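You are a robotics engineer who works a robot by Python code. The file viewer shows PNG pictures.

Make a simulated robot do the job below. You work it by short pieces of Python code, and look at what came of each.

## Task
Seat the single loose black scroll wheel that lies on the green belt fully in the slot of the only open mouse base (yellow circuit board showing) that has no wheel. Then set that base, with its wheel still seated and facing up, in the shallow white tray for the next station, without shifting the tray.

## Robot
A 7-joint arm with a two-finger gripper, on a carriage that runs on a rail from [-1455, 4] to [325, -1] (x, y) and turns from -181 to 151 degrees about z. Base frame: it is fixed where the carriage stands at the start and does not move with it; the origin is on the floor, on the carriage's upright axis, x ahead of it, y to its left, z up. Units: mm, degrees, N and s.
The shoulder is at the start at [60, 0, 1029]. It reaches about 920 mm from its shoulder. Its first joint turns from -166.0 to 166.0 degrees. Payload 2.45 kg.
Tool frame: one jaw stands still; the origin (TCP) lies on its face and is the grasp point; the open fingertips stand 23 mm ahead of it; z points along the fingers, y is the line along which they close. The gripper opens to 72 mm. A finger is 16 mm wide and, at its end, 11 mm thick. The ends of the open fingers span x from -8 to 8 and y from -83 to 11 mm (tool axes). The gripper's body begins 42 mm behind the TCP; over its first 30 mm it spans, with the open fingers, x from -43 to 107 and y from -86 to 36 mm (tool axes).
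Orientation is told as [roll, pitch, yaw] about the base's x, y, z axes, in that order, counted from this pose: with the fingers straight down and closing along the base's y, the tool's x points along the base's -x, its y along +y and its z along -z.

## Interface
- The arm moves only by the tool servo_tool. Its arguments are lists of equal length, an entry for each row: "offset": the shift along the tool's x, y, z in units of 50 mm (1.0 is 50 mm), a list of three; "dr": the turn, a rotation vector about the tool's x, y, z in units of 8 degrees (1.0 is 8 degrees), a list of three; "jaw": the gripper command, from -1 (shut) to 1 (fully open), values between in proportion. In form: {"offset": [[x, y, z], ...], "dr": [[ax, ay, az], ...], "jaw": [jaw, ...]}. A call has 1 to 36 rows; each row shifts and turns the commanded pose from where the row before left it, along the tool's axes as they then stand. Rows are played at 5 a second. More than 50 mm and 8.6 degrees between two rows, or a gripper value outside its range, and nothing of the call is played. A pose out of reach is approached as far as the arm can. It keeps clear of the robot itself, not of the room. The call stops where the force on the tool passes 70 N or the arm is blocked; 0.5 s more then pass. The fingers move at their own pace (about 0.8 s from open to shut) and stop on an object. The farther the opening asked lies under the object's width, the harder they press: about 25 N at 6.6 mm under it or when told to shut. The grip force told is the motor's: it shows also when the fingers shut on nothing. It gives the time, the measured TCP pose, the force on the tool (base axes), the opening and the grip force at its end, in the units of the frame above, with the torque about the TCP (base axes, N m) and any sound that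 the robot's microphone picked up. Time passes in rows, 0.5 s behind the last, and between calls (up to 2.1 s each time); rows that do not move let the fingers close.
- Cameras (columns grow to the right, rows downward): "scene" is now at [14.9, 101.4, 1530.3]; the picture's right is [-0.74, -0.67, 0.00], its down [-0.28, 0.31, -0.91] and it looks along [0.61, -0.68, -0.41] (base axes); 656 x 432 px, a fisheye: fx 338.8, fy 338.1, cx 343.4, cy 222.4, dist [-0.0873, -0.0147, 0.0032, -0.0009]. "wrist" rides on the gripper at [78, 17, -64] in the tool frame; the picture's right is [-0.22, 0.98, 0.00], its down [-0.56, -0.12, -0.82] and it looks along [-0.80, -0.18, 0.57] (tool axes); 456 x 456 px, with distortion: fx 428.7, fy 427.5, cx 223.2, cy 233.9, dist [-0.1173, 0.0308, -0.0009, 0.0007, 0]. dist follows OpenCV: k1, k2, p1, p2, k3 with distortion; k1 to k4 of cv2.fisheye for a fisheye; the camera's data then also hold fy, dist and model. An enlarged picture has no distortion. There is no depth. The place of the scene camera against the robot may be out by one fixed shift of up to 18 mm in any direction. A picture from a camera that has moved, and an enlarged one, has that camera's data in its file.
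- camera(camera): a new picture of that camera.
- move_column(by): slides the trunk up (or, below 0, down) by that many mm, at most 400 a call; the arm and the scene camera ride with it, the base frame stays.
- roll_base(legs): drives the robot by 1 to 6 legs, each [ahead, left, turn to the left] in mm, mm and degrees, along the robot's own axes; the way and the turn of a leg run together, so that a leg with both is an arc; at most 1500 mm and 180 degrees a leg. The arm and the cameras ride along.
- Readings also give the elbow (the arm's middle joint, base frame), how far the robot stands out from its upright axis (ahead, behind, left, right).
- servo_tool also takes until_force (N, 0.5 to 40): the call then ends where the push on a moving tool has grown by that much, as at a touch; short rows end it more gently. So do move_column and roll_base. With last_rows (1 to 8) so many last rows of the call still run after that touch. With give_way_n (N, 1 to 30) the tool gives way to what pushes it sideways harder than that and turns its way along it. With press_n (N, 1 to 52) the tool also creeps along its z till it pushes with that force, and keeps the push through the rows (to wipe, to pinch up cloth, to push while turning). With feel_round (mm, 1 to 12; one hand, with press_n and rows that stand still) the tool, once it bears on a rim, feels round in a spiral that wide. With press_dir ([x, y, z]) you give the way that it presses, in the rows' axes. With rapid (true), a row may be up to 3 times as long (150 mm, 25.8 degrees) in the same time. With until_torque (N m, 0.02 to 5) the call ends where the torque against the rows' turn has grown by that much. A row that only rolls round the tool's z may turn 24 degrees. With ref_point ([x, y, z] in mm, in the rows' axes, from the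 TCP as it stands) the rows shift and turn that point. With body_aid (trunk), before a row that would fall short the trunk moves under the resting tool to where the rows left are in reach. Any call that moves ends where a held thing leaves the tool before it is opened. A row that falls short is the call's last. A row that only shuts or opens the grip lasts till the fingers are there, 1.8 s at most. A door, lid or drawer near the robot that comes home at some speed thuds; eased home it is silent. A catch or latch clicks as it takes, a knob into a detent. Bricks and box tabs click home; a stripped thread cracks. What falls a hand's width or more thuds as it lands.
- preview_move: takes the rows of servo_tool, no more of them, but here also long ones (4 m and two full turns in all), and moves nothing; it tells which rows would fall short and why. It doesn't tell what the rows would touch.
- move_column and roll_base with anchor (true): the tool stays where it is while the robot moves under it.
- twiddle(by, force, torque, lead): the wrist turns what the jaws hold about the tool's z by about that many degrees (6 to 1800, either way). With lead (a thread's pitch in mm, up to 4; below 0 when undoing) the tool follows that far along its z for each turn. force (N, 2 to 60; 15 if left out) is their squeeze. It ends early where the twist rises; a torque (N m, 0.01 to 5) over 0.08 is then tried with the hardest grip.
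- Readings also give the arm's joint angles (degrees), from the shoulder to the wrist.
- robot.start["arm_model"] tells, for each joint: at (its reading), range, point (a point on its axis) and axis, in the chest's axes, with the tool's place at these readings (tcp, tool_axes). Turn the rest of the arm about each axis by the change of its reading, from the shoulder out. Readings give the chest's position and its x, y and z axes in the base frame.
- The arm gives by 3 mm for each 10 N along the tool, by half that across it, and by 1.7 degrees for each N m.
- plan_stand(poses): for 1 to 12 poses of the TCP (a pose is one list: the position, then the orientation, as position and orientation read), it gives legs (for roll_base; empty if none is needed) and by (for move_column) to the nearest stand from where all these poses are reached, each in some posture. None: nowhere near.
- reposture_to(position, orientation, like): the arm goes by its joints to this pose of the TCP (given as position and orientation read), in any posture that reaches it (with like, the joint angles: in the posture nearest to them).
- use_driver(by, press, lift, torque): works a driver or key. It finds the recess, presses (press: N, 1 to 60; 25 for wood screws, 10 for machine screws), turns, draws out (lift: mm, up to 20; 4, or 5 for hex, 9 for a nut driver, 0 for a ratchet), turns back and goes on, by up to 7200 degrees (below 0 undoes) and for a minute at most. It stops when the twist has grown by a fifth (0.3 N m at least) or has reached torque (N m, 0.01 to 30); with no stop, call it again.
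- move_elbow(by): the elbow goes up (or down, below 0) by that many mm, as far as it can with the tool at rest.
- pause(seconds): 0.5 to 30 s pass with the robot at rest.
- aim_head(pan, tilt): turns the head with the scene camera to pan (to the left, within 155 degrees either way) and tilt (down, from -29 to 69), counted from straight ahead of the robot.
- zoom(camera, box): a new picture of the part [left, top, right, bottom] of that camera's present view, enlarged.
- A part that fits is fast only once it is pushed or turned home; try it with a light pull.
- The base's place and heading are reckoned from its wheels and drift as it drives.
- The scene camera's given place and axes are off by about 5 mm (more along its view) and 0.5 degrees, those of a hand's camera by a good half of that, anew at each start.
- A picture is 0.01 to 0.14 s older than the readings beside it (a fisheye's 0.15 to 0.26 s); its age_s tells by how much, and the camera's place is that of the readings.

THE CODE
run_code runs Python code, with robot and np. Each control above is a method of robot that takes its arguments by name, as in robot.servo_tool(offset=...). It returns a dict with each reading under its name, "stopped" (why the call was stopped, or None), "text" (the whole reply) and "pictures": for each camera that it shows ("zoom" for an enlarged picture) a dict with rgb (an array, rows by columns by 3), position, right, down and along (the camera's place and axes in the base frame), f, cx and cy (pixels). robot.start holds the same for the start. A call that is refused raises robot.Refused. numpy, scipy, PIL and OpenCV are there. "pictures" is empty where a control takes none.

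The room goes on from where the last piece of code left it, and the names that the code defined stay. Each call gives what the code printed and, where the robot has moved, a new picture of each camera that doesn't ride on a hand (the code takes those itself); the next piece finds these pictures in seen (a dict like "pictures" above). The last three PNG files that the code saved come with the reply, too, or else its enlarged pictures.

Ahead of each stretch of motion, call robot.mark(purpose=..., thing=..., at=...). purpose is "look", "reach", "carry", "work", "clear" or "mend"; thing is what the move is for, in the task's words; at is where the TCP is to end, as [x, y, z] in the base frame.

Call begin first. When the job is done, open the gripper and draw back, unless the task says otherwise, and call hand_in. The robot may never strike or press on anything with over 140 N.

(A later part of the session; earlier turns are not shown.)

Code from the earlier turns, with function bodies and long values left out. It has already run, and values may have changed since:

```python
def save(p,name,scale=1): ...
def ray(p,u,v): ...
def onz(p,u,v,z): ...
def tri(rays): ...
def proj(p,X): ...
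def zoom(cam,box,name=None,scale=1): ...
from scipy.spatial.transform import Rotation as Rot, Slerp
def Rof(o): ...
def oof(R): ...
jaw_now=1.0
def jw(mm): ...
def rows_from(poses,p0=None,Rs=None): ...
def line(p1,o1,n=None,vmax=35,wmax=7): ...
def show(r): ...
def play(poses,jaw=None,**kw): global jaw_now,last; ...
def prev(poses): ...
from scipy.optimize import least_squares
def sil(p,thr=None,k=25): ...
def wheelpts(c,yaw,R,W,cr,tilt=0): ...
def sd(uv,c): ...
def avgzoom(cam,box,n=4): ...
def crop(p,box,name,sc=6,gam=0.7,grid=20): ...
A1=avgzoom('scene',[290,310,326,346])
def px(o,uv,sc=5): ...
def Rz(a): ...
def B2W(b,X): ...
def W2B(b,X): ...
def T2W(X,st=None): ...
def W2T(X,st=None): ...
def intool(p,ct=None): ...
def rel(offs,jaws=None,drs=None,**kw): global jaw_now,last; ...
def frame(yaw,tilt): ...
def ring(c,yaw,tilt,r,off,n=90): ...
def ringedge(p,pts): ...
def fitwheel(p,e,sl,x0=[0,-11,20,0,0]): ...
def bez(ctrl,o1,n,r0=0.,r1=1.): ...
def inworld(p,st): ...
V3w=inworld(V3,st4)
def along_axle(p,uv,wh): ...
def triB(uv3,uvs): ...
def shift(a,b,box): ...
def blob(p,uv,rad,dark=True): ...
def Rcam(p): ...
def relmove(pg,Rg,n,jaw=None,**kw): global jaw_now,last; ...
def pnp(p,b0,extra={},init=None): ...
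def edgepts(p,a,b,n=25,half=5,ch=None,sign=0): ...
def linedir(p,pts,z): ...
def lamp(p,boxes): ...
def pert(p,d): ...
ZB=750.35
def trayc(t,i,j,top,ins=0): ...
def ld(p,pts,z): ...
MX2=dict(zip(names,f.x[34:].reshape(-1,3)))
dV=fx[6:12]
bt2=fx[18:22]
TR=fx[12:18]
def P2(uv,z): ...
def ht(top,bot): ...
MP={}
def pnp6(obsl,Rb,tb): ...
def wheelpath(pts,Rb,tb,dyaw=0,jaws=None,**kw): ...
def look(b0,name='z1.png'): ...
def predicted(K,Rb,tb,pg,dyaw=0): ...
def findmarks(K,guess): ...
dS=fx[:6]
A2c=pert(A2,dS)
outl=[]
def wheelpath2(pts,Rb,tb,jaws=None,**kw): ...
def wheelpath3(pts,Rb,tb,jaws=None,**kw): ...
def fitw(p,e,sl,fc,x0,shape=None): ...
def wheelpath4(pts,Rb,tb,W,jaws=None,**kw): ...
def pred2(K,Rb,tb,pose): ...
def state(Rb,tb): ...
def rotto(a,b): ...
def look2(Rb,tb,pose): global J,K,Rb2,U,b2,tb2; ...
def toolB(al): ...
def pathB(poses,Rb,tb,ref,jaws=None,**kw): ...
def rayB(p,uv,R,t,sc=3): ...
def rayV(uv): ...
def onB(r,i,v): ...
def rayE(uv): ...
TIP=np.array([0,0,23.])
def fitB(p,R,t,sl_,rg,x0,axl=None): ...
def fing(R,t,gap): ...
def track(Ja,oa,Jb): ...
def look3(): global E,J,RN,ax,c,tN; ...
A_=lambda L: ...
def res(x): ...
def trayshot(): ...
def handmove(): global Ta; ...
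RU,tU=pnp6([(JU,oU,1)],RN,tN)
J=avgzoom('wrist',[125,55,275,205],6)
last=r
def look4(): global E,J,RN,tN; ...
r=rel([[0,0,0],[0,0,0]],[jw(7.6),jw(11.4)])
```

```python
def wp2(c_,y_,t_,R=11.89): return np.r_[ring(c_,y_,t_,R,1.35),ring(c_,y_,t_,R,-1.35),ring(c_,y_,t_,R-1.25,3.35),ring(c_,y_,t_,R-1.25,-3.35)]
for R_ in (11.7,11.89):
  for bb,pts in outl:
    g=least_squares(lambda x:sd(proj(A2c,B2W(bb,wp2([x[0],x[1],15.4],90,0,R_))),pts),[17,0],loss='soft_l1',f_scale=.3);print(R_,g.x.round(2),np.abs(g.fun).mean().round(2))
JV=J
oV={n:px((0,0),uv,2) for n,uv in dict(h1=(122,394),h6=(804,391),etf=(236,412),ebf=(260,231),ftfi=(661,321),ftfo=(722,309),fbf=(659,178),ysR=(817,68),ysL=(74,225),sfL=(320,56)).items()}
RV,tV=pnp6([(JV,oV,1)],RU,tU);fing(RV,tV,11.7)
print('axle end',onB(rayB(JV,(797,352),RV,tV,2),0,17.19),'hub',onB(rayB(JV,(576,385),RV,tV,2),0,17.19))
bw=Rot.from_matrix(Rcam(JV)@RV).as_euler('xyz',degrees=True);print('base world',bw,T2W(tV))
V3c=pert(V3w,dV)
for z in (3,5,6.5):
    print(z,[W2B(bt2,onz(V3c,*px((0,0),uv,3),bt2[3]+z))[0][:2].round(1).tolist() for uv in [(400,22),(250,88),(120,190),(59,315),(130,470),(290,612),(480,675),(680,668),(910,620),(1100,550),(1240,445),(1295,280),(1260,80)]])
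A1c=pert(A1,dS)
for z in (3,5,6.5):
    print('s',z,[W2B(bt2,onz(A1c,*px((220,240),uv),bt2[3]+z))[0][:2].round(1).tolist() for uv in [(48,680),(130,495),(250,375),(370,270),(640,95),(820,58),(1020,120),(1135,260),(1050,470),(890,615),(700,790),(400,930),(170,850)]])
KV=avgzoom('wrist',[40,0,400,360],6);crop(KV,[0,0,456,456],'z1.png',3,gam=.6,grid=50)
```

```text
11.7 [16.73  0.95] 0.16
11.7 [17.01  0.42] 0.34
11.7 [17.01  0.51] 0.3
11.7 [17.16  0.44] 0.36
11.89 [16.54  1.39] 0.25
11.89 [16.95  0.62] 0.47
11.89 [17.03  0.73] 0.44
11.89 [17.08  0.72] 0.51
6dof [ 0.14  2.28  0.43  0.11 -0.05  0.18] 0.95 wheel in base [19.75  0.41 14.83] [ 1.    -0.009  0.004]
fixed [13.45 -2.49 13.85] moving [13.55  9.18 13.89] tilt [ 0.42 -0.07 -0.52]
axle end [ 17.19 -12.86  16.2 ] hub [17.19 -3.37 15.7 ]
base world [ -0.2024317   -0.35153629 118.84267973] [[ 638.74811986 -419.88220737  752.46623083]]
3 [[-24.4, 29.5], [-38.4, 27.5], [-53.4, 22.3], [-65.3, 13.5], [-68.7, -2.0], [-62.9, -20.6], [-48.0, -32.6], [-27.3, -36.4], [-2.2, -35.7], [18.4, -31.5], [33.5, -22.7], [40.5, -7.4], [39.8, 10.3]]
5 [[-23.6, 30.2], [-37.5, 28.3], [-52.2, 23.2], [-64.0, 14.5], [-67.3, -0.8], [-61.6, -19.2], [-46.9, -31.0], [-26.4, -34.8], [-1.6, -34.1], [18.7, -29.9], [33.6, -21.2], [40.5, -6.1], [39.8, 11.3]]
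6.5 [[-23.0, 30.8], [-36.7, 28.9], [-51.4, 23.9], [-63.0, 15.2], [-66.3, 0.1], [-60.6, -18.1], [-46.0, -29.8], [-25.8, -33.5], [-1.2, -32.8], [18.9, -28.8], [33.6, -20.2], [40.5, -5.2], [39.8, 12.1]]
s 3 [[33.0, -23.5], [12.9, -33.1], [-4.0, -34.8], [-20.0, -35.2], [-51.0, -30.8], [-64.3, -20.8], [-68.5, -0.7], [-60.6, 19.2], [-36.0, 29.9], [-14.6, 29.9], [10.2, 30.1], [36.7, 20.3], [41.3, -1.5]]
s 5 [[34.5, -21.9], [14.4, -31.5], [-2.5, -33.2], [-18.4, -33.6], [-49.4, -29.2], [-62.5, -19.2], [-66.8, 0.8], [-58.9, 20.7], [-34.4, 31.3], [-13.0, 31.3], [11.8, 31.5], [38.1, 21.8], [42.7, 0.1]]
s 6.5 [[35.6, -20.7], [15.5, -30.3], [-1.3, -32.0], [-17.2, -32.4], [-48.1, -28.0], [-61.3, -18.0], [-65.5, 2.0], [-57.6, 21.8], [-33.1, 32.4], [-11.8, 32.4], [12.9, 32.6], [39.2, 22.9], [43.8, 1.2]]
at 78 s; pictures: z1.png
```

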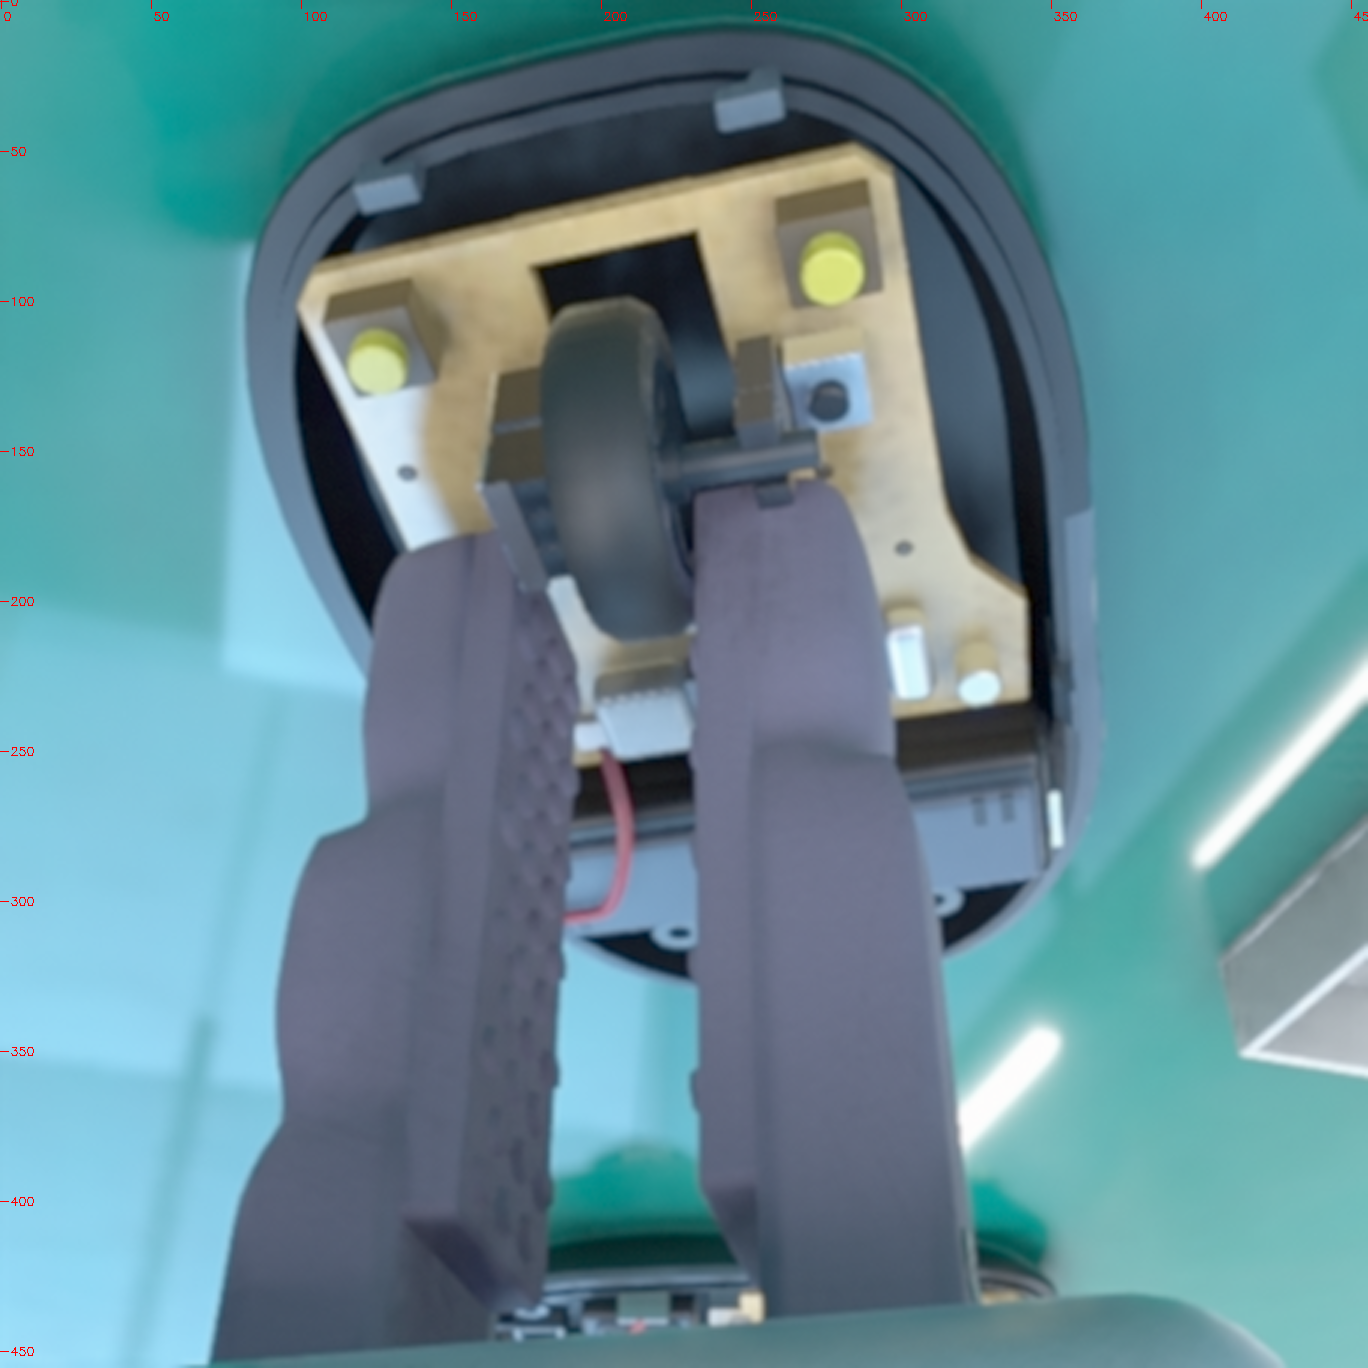

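```python
def triB2(uv3,uvs):
    o,d=ray(V3c,*px((0,0),uv3,3));o2,d2=ray(A1c,*px((220,240),uvs))
    X,e=tri([(o,d),(o2,d2)]);return W2B(bt2,X)[0].round(1),round(e[0],2)
for n,a,b in [('contL',(305,146),(987,392)),('contLf',(356,135),(958,418)),('contLr',(254,158),(1018,366)),('contR',(592,676),(525,142)),('top fl',(385,160),(925,415)),('top rl',(222,195),(1030,325)),('top rr',(505,677),(600,100)),('box fr',(672,640),(465,215)),('clipR',(733,655),(403,232)),('clipL',(460,72),(905,510)),('rimstepR',(908,610),(250,380))]: print(n,triB2(a,b))
print('tray',TR)
Tq=avgzoom('wrist',[330,190,456,316],4);crop(Tq,[0,0,456,456],'z1.png',2,gam=1,grid=50)
print(proj(inworld(Tq,0),[trayc(TR,-1,-1,TR[5]),trayc(TR,-1,-1,0)])*2)
```

```text
contL (array([-31.6,  26.9,  13.4]), np.float64(0.02))
contLf (array([-27.3,  27.1,  13.8]), np.float64(0.15))
contLr (array([-36.2,  26.6,  12.8]), np.float64(0.03))
contR (array([-31.2, -26.2,  14.2]), np.float64(0.11))
top fl (array([-26. ,  24.7,  13.8]), np.float64(0.03))
top rl (array([-39.5,  25.2,  14.2]), np.float64(0.03))
top rr (array([-40.1, -25.3,  13. ]), np.float64(0.1))
box fr (array([-23.1, -26. ,  11.7]), np.float64(0.1))
clipR (array([-17.6, -28.3,  12.5]), np.float64(0.05))
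clipL (array([-18.8,  28.3,  10.6]), np.float64(0.11))
rimstepR (array([ -1.2, -31.9,   6.1]), np.float64(0.02))
tray [ 785.13215885 -427.25776857   -0.55522795  129.68651353   89.36708332
   13.35262269]
[[292.61062803 617.5464538 ]
 [252.01028675 437.56104699]]
at 78 s; pictures: z1.png
```

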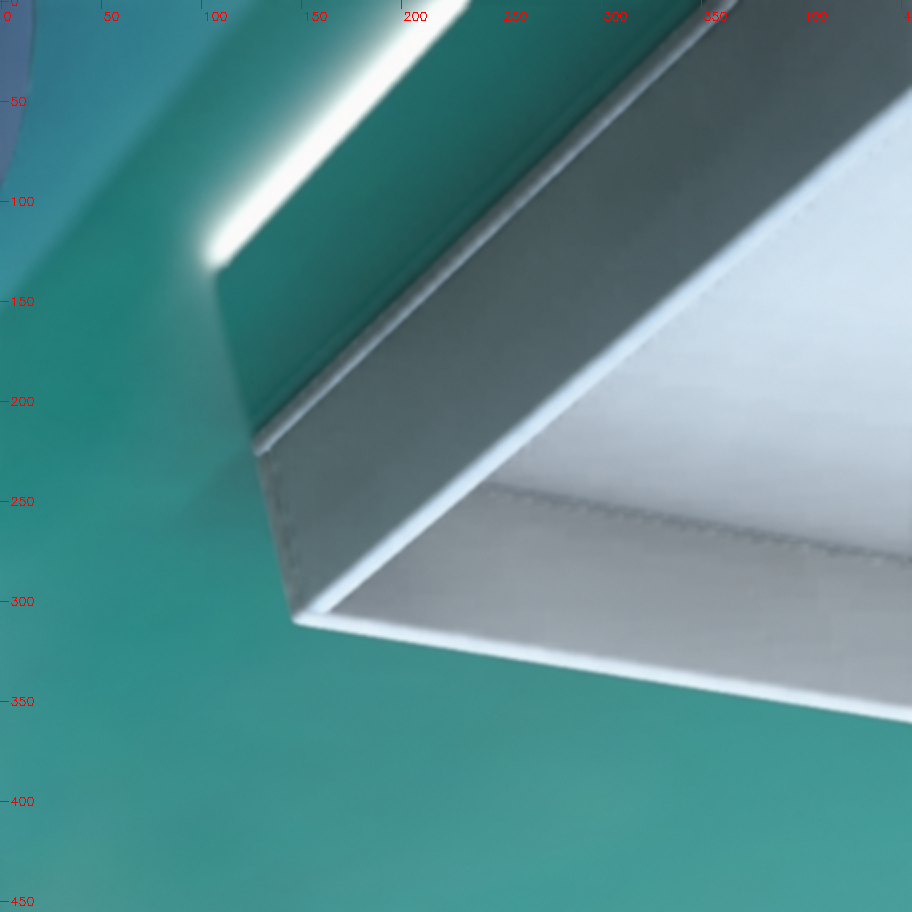

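```python
Ta=avgzoom('wrist',[330,200,410,280],4)
robot.mark(purpose='work',thing='light pull on the seated scroll wheel',at=T2W([-3.3,3.6,-.6])[0].round(1).tolist())
r=rel([[-.8,.6,-.3],[-2,.2,-.3],[-.5,0,0],[0,0,0],[0,1.0,0],[0,1.2,0],[0,.6,0]],[jw(x) for x in (15,15,15,11.5,7.8,7.8,7.8)]);print(r['text'])
J=avgzoom('wrist',[125,45,275,195],6);crop(J,[0,0,456,456],'z2.png',3,gam=.45,grid=50)
```

```text
{'stopped': None, 't': 79.2, 'position': [643.5, -415.2, 789.0], 'orientation': [-0.4, 0.6, -61.8], 'ft_force': [-0.6, -1.0, 0.2], 'torque': [0.03, 0.02, -0.02], 'finger_gap': 7.8, 'grip_force': 0.5, 'joint angles': [41.9, 54.4, -13.6, 98.6, 13.0, 34.9, -16.5], 'elbow': [567.9, -242.4, 1233.3]}
t: 79.2
position: [643.5, -415.2, 789.0]
orientation: [-0.4, 0.6, -61.8]
ft_force: [-0.6, -1.0, 0.2]
torque: [0.03, 0.02, -0.02]
finger_gap: 7.8
grip_force: 0.5
joint angles: [41.9, 54.4, -13.6, 98.6, 13.0, 34.9, -16.5]
elbow: [567.9, -242.4, 1233.3]
joints allow a turn about the tool's z of: [250.0, -210.0]
trunk travel left (down, up): [-512.0, 78.0]
robot x, y, heading: [249.0, 0.9, -0.3]
stands out: [452.0, 1916.0, 219.0, 476.0]
chest position: [250.4, -0.4, 1029.3]
chest axes: [[1.0, -0.0015, -0.0001], [0.0015, 1.0, -0.0001], [0.0001, 0.0001, 1.0]]
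head pan, tilt: [-48.0, 24.4]
at 79 s; pictures: scene, z2.png
```

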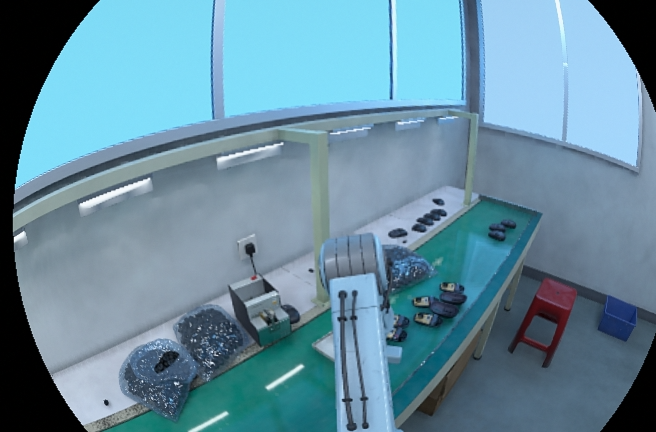

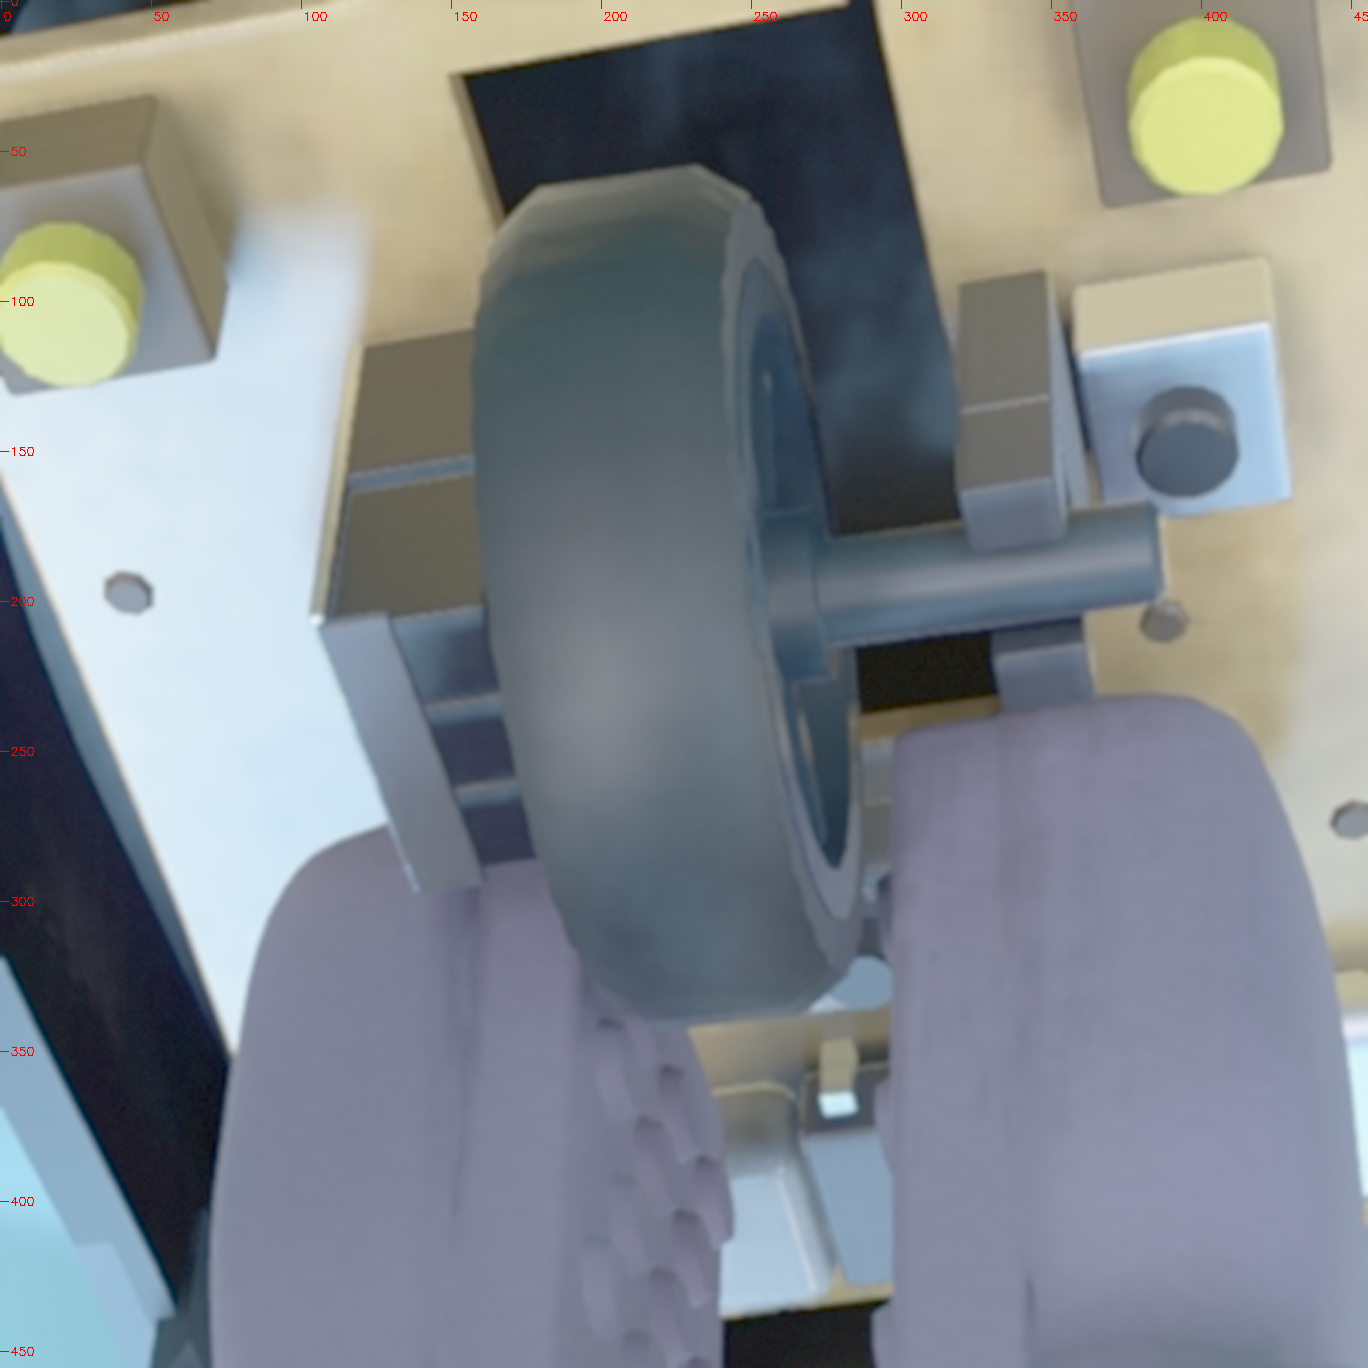

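```python
JW=J
oW={n:px((0,0),uv,3) for n,uv in dict(h1=(128,592),h6=(1164,621),h5=(1353,820),etf=(308,617),ebf=(349,346),ftfi=(959,491),ftfo=(1051,480),fbf=(959,283),ysR=(1205,130),ysL=(66,328),sfL=(449,75)).items()}
RWb,tWb=pnp6([(JW,oW,1)],RV,tV);fing(RWb,tWb,7.8)
def fitfront(p,R,t,inn,out,sil_,axl,x0=[17.2,.5,15.4,90,0]):
    def res(x):
        q=intool(p);R_=lambda r,o:ring(x[:3],x[3],x[4],r,o)@R.T+t
        return np.r_[sd(proj(q,R_(7.57,-3.35)),A_(inn)),sd(proj(q,R_(9.02,-3.35)),A_(out)),sd(proj(q,wp2(x[:3],x[3],x[4])@R.T+t),A_(sil_)),sd(proj(q,np.r_[R_(1.39,0),R_(1.39,-14)]),A_(axl))]
    g=least_squares(res,x0,loss='soft_l1');print('wheel',g.x.round(2),np.abs(g.fun).mean().round(2));return g.x
xw=fitfront(JW,RWb,tWb,[(765,311),(752,370),(785,340),(838,868),(848,820),(846,700)],[(752,260),(738,330),(738,450),(785,790),(812,880),(843,920),(860,850)],[(540,185),(697,163),(750,197),(487,255),(473,350),(482,560),(520,810),(572,950),(655,1023),(805,1010),(850,965)],[(840,535),(1140,502),(840,647),(1140,604)])
RBg=toolB(0);sl=Slerp([0,1],Rot.from_matrix([RWb.T,RBg]));T0=RWb.T@(TIP-tWb);print(T0)
pos=[T0+[-.5,-.8,1.2],(-1,-10,19),(-7,-19,23),(-16,-26,24),(-25,-29.3,23),(-31,-30,19.5),(-32.3,-30,15),(-32.3,-29.5,10.8),(-32.3,-28.8,8.5)]
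pose,go=pathB([(p,sl(a).as_matrix()) for p,a in zip(pos,(0,.2,.5,.8,1,1,1,1,1))],RWb,tWb,TIP,jaws=[jw(x) for x in (11.5,20,36,51,60,60,60,60,60)])
robot.mark(purpose='reach',thing='mouse base with its seated wheel',at=T2W(pose[0])[0].round(1).tolist())
r=go()
Rp,tp=pose[1].T@RWb,pose[1].T@(tWb-pose[0])
K=avgzoom('wrist',[0,0,300,300],6);crop(K,[0,0,456,456],'z1.png',3,gam=.6,grid=50)
print({n:(proj(intool(K),Rp@X+tp)[0]*3+1.5).round() for n,X in MX2.items()})
```

```text
6dof [ 2.6  -1.17  0.52 -0.14 -0.15 -2.16] 0.68 wheel in base [17.2  -0.13 15.29] [1.    0.028 0.001]
fixed [11.   -3.27 14.32] moving [10.78  4.51 14.37] tilt [0.55 0.07 1.64]
wheel [17.24  0.74 15.51 88.43 -0.58] 0.65
[ 3.00196195 -3.49621481 14.30984788]
max step 11.487865023299785 0.5194962237040284
every row is in reach
{'stopped': None, 't': 81.4, 'position': [683.8, -437.2, 785.1], 'orientation': [0.2, 0.6, -63.7], 'ft_force': [0.0, 0.3, 0.9], 'torque': [-0.05, 0.01, -0.01], 'finger_gap': 60.2, 'grip_force': 0.1, 'joint angles': [40.2, 58.7, -14.9, 88.6, 11.4, 42.1, -13.8], 'elbow': [585.2, -244.5, 1208.1]}
{'ysL': array([-330., -116.]), 'ysR': array([ 360., -313.]), 'btn': array([378., 380.]), 'chip': array([521., 545.]), 'cap': array([845., 522.]), 'conn': array([299., 613.]), 'h1': array([-135.,  130.]), 'h2': array([128., 432.]), 'h3': array([272., 403.]), 'h4': array([237., 625.]), 'h5': array([682., 282.]), 'w1': array([ 78., 258.]), 'bossL': array([552., 944.]), 'bossR': array([899., 894.]), 'etf': array([-150.,   55.]), 'etr': array([ -2., 290.]), 'ebf': array([-71., -65.]), 'srR': array([445., 208.])}
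at 81 s; pictures: scene, z1.png
```

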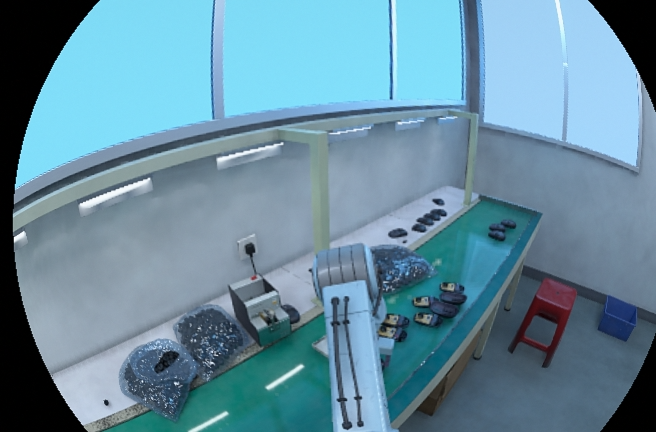

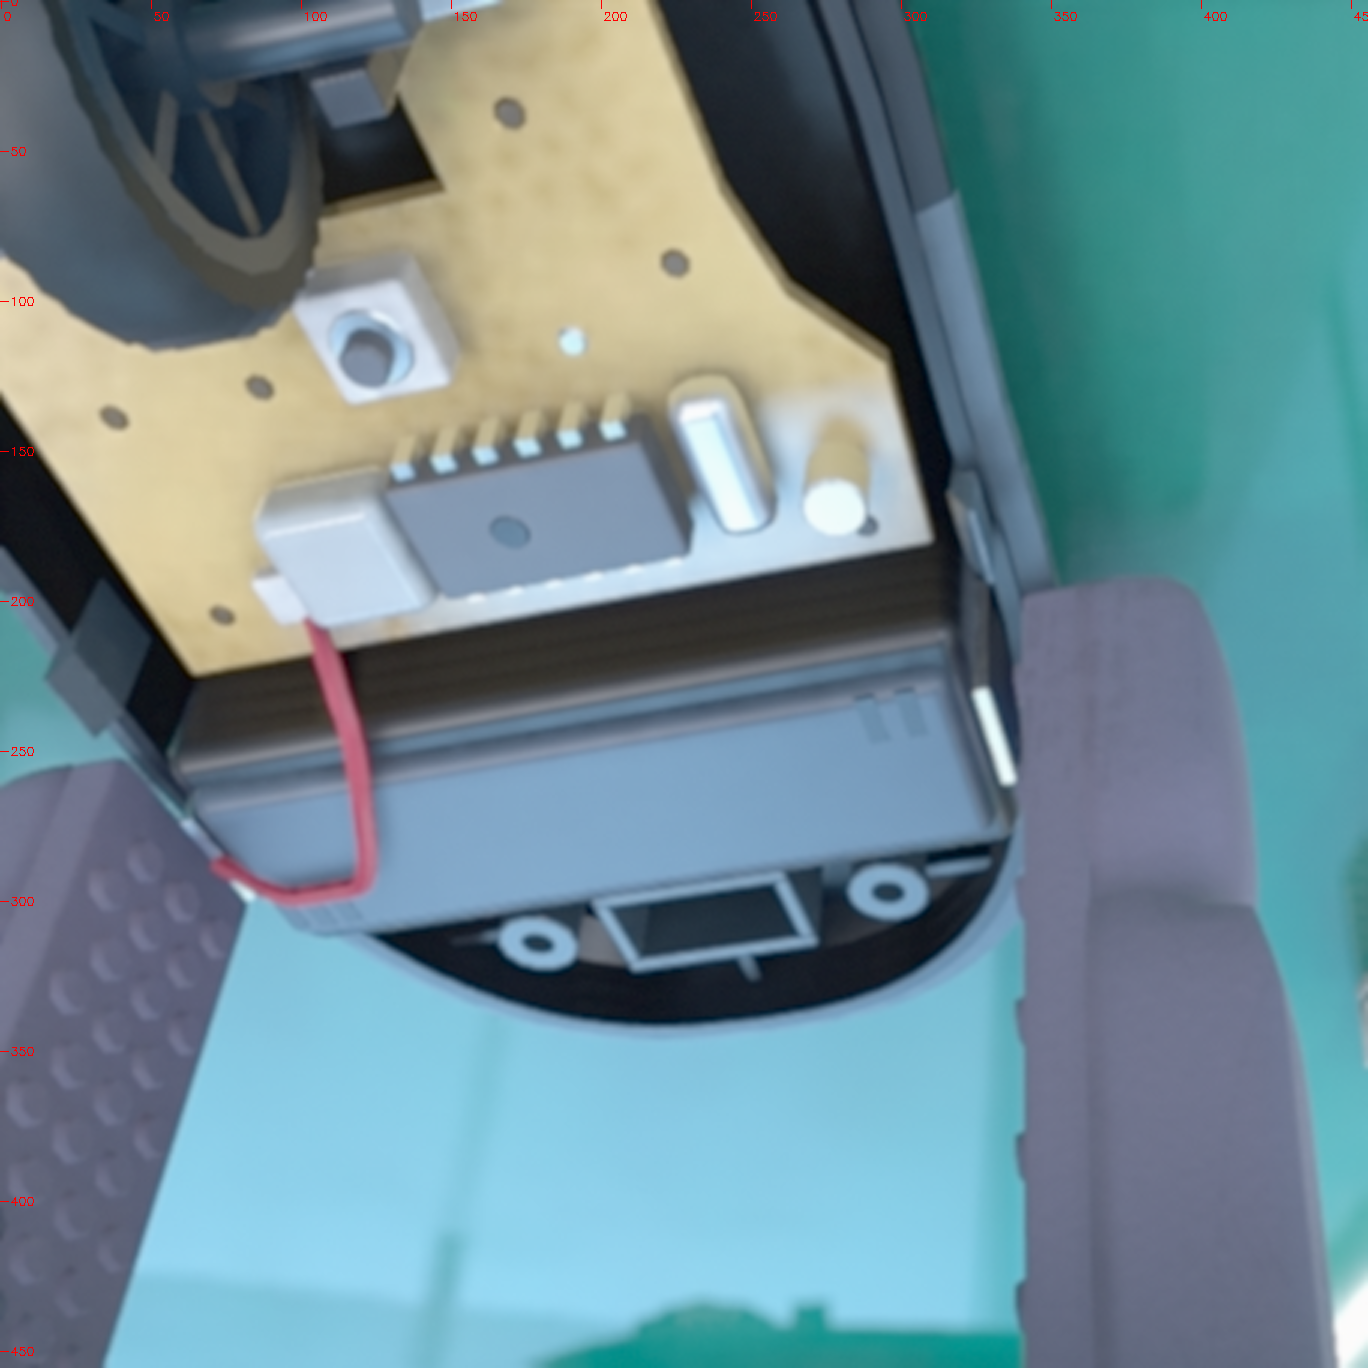

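```python
KB=K
for n in ('btn','cap','bossL','bossR'): MP[n]=MX2[n]
oB={n:px((0,0),uv,3) for n,uv in dict(h2=(114,417),h3=(259,386),h4=(221,614),h5=(675,264),h6=(510,112),chip=(510,532),cap=(834,507),btn=(366,364),bossL=(538,943),bossR=(888,892),srR=(445,191)).items()}
RB_,tB_=pnp6([(KB,oB,1)],Rp,tp);fing(RB_,tB_,60.2);T0=RB_.T@(TIP-tB_);print(T0)
Tg=np.array([-32,-26.8,8.0])
pose,go=pathB([(T0+(Tg-T0)*a,RB_.T) for a in (.6,1,1,1)],RB_,tB_,TIP,jaws=[jw(x) for x in (60,56,52,46)])
robot.mark(purpose='reach',thing='mouse base with its seated wheel',at=T2W(pose[0])[0].round(1).tolist())
r=go();print(r['text'])
K=avgzoom('wrist',[0,0,300,300],6);crop(K,[0,0,456,456],'z1.png',3,gam=.6,grid=50)
o=track(KB,oB,K);print(list(o));RC_,tC_=pnp6([(K,o,1)],RB_,tB_);fing(RC_,tC_,r['finger_gap'])
```

```text
6dof [ 0.84 -0.25  0.22  0.61  0.74 -0.55] 0.32 wheel in base [-18.55 -26.25   9.84] [1.001 0.01  0.018]
fixed [-24.8  -29.28   8.84] moving [-25.37  30.69   7.74] tilt [-0.62 -0.74  0.55]
[-32.80213257 -29.35587153   8.69076392]
max step 1.5254185322358036 2.6465503365755206e-14
every row is in reach
{'stopped': None, 't': 82.6, 'position': [679.8, -436.8, 784.2], 'orientation': [0.0, 0.6, -63.5], 'ft_force': [0.3, -1.2, 1.9], 'torque': [-0.13, 0.1, 0.02], 'finger_gap': 52.9, 'grip_force': 23.7, 'joint angles': [40.5, 58.5, -14.8, 89.0, 11.5, 41.7, -14.0], 'elbow': [582.2, -244.8, 1209.4]}
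t: 82.6
position: [679.8, -436.8, 784.2]
orientation: [0.0, 0.6, -63.5]
ft_force: [0.3, -1.2, 1.9]
mean force: [0.18, -0.05, 2.84]
torque: [-0.13, 0.1, 0.02]
finger_gap: 52.9
grip_force: 23.7
joint angles: [40.5, 58.5, -14.8, 89.0, 11.5, 41.7, -14.0]
elbow: [582.2, -244.8, 1209.4]
joints allow a turn about the tool's z of: [240.0, -210.0]
trunk travel left (down, up): [-512.0, 78.0]
robot x, y, heading: [249.0, 0.9, -0.3]
stands out: [488.0, 1916.0, 218.0, 498.0]
chest position: [250.2, -0.4, 1029.3]
chest axes: [[1.0, -0.0015, 0.0002], [0.0015, 1.0, 0.0], [-0.0002, 0.0, 1.0]]
head pan, tilt: [-48.0, 24.4]
['h2', 'h3', 'h4', 'h5', 'h6', 'chip', 'cap', 'btn', 'bossL', 'bossR', 'srR']
6dof [-0.8   3.2   0.05  0.04  0.01  0.29] 0.34 wheel in base [-17.9  -22.96   9.87] [1.001 0.004 0.019]
fixed [-24.16 -25.95   8.86] moving [-24.4   26.75   7.86] tilt [-0.65 -0.75  0.26]
at 83 s; pictures: scene, z1.png
```

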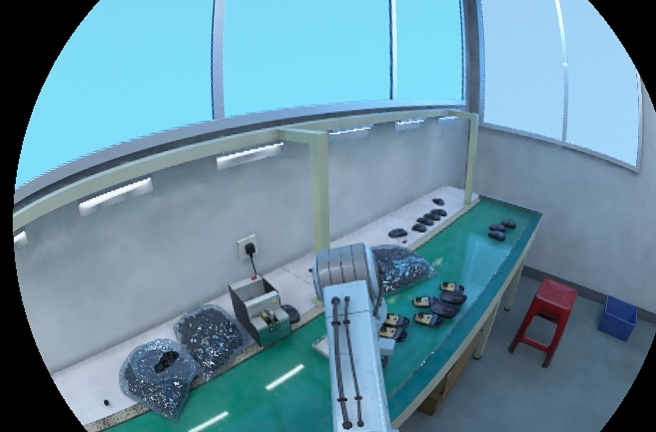

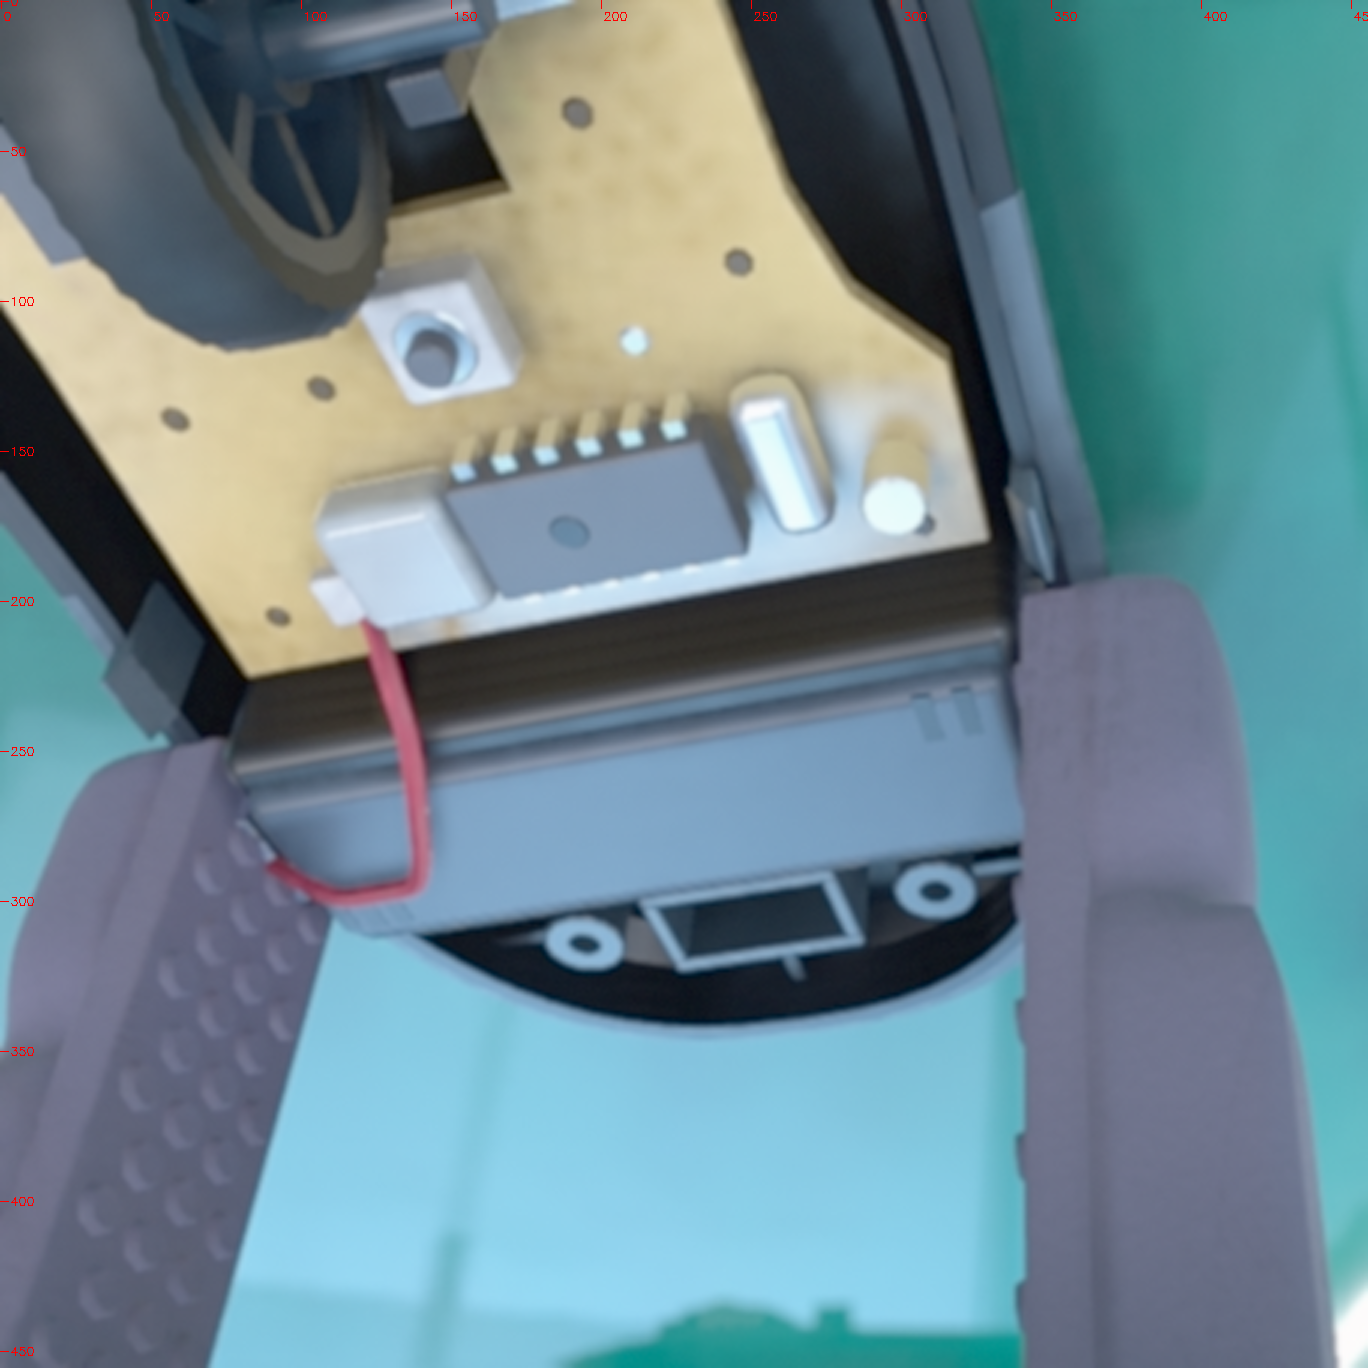

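```python
S=robot.camera(camera='scene')['pictures']['scene']
Wp=robot.camera(camera='wrist')['pictures']['wrist']
save(S,'s.png',2);save(Wp,'w.png',2)
Z=avgzoom('scene',[290,290,410,410],3);save(Z,'z.png',2)
print(Z['rgb'].shape)
```

```text
(656, 656, 3)
at 83 s; pictures: s.png, w.png, z.png
```

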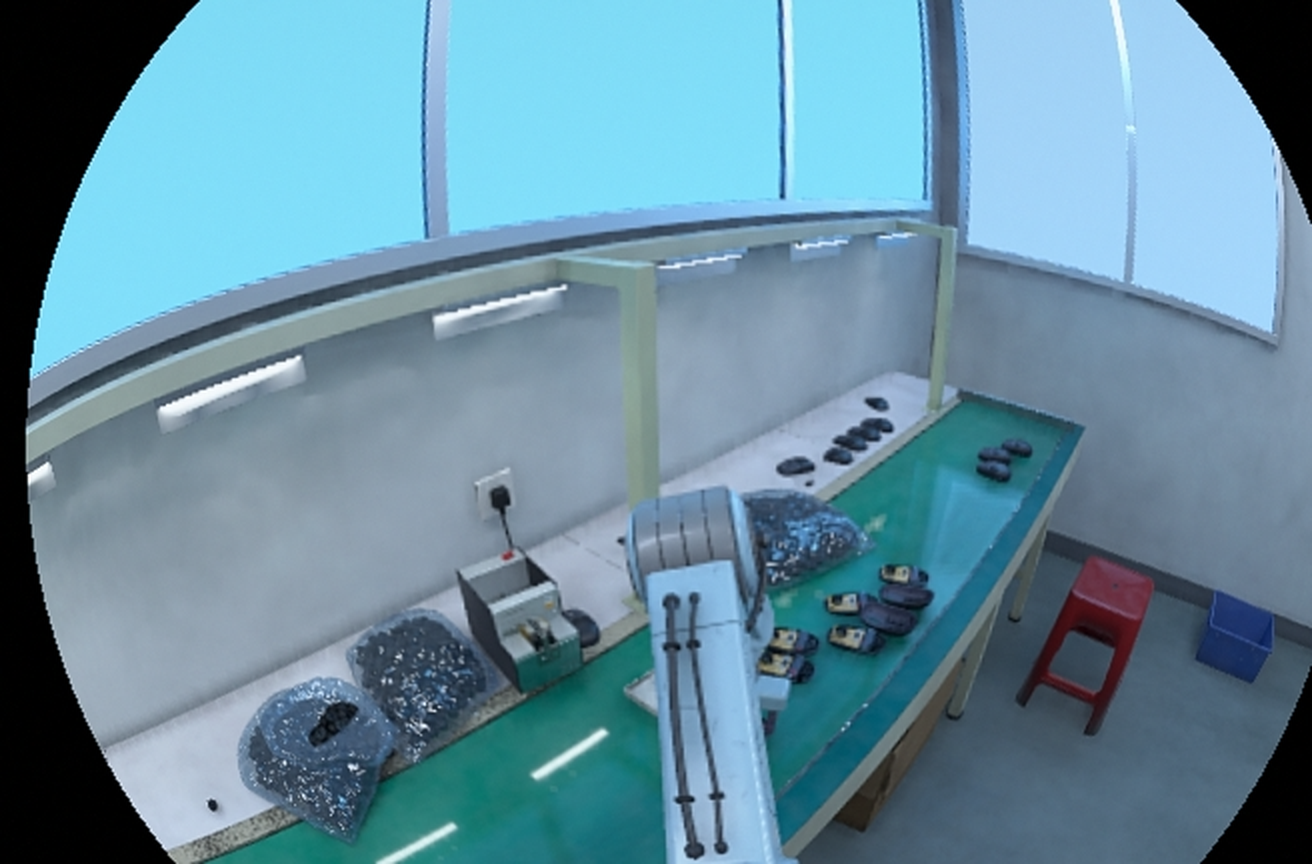

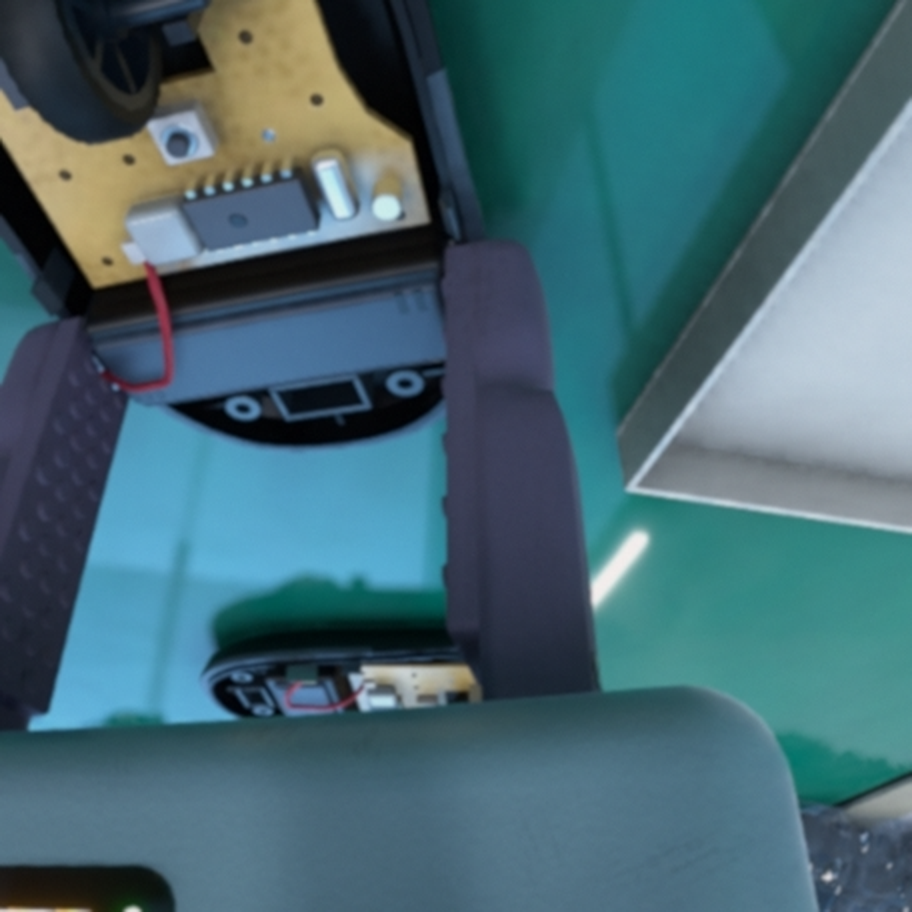

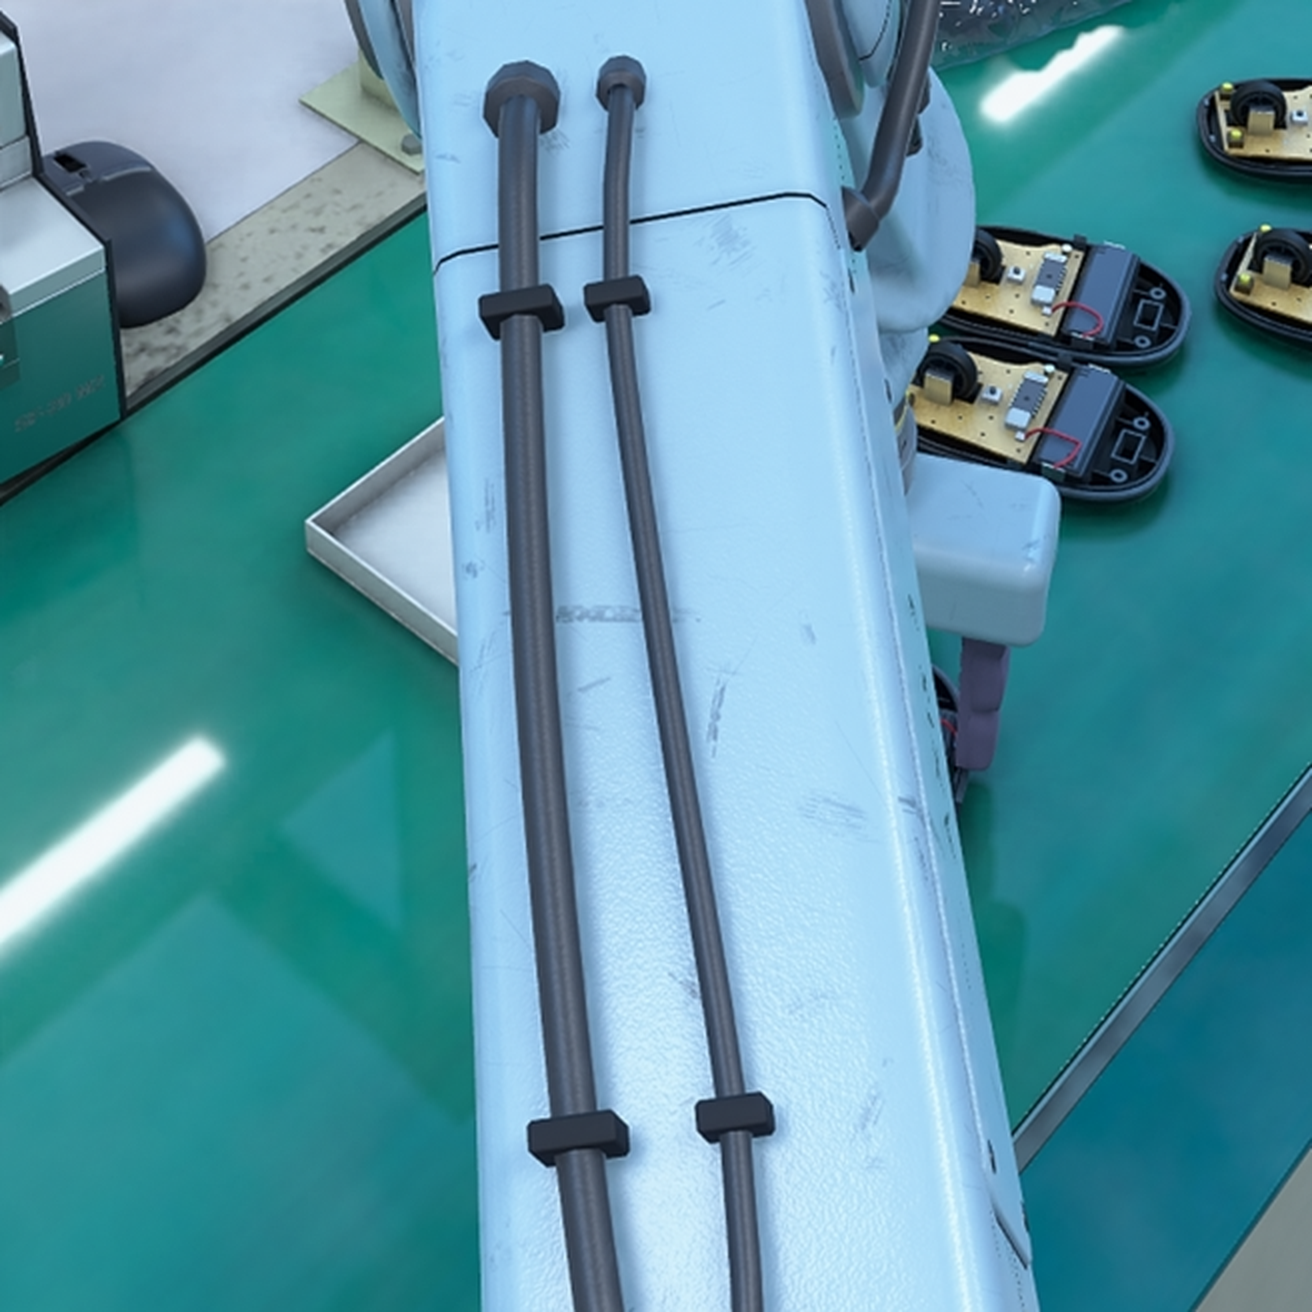

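```python
Rg=Rof([0,0.6,-0.5])
cT=RC_@np.array([-12.3,0,-2.2])+tC_
Pend=np.array([TR[0],TR[1],ZB+1.3])-Rg@cT
print(cT,Pend)
robot.mark(purpose='carry',thing='mouse base with its wheel, to the white tray',at=Pend.round(1).tolist())
p0=np.array(last['position'])
r=play(bez([p0+[0,0,22],p0+[3,1,36]],[0,0.6,-62],6,0.5,1.0))
K2=avgzoom('wrist',[0,0,300,300],3)
o2=track(KB,oB,K2);print(len(o2))
R2,t2=pnp6([(K2,o2,1)],RC_,tC_);fing(R2,t2,last['finger_gap'])
Wp=robot.camera(camera='wrist')['pictures']['wrist'];save(Wp,'w.png',2)
```

```text
[ 19.83666019 -26.0711563   33.92473864] [ 805.54972598 -401.36380094  785.3651533 ]
{'stopped': None, 't': 84.1, 'position': [682.4, -435.1, 820.1], 'orientation': [0.5, 0.5, -62.1], 'ft_force': [-0.7, 0.0, -0.1], 'torque': [-0.02, 0.0, 0.0], 'finger_gap': 52.9, 'grip_force': 24.0, 'joint angles': [39.9, 54.8, -15.3, 89.7, 9.2, 45.1, -15.3], 'elbow': [574.8, -233.1, 1235.9]}
10
6dof [-0.02 -0.02  0.03  0.02 -0.08 -0.03] 0.41 wheel in base [-17.85 -22.98   9.92] [1.001 0.005 0.017]
fixed [-24.11 -25.98   8.93] moving [-24.38  26.72   7.91] tilt [-0.67 -0.67  0.29]
at 84 s; pictures: scene, w.png
```

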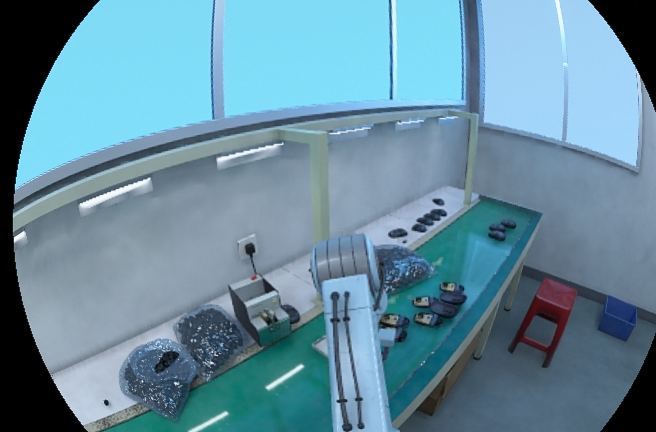

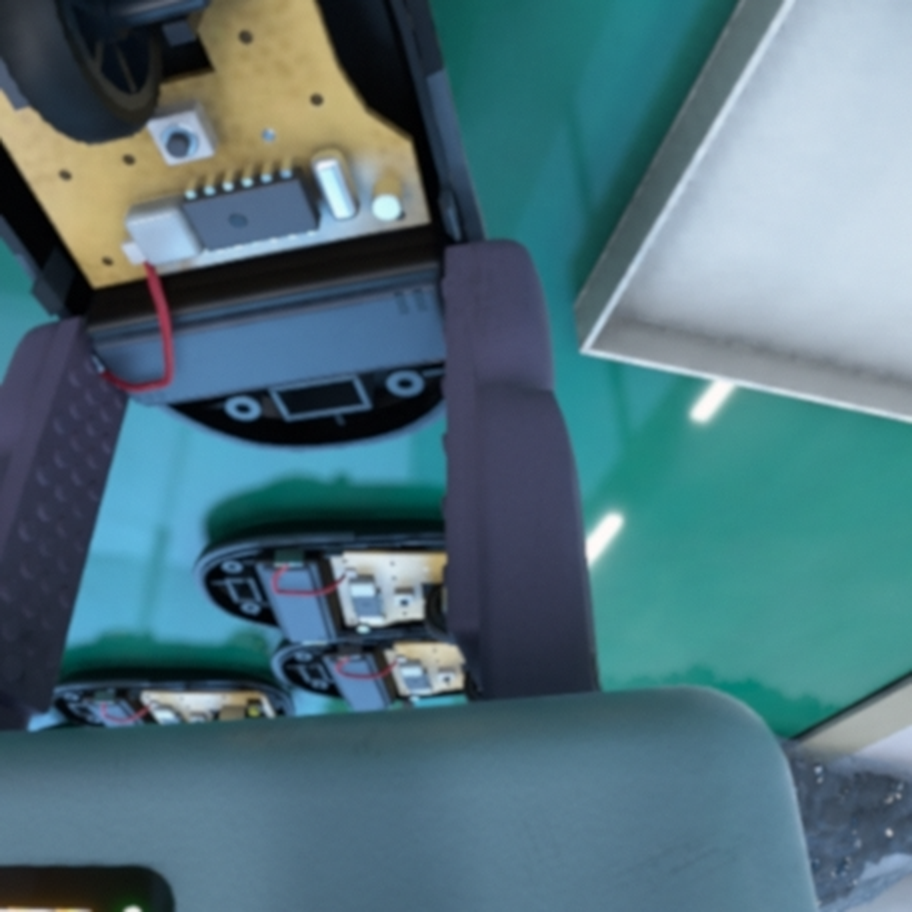

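```python
Ph=Pend+[0,0,22]
poses=bez([[700,-430,832],[Ph[0]-5,Ph[1]-1,834],Ph],[0,0.6,-0.5],14,0.0,0.92)
off,dr=rows_from(poses);print(np.abs(np.array(dr)).max()*8,np.linalg.norm(off,axis=1).max()*50)
pv=robot.preview_move(offset=off,dr=dr,jaw=[jaw_now]*len(off));print(pv['text'])
```

```text
7.124745457708882 14.41589413995416
every row is in reach
at 84 s; pictures: scene
```

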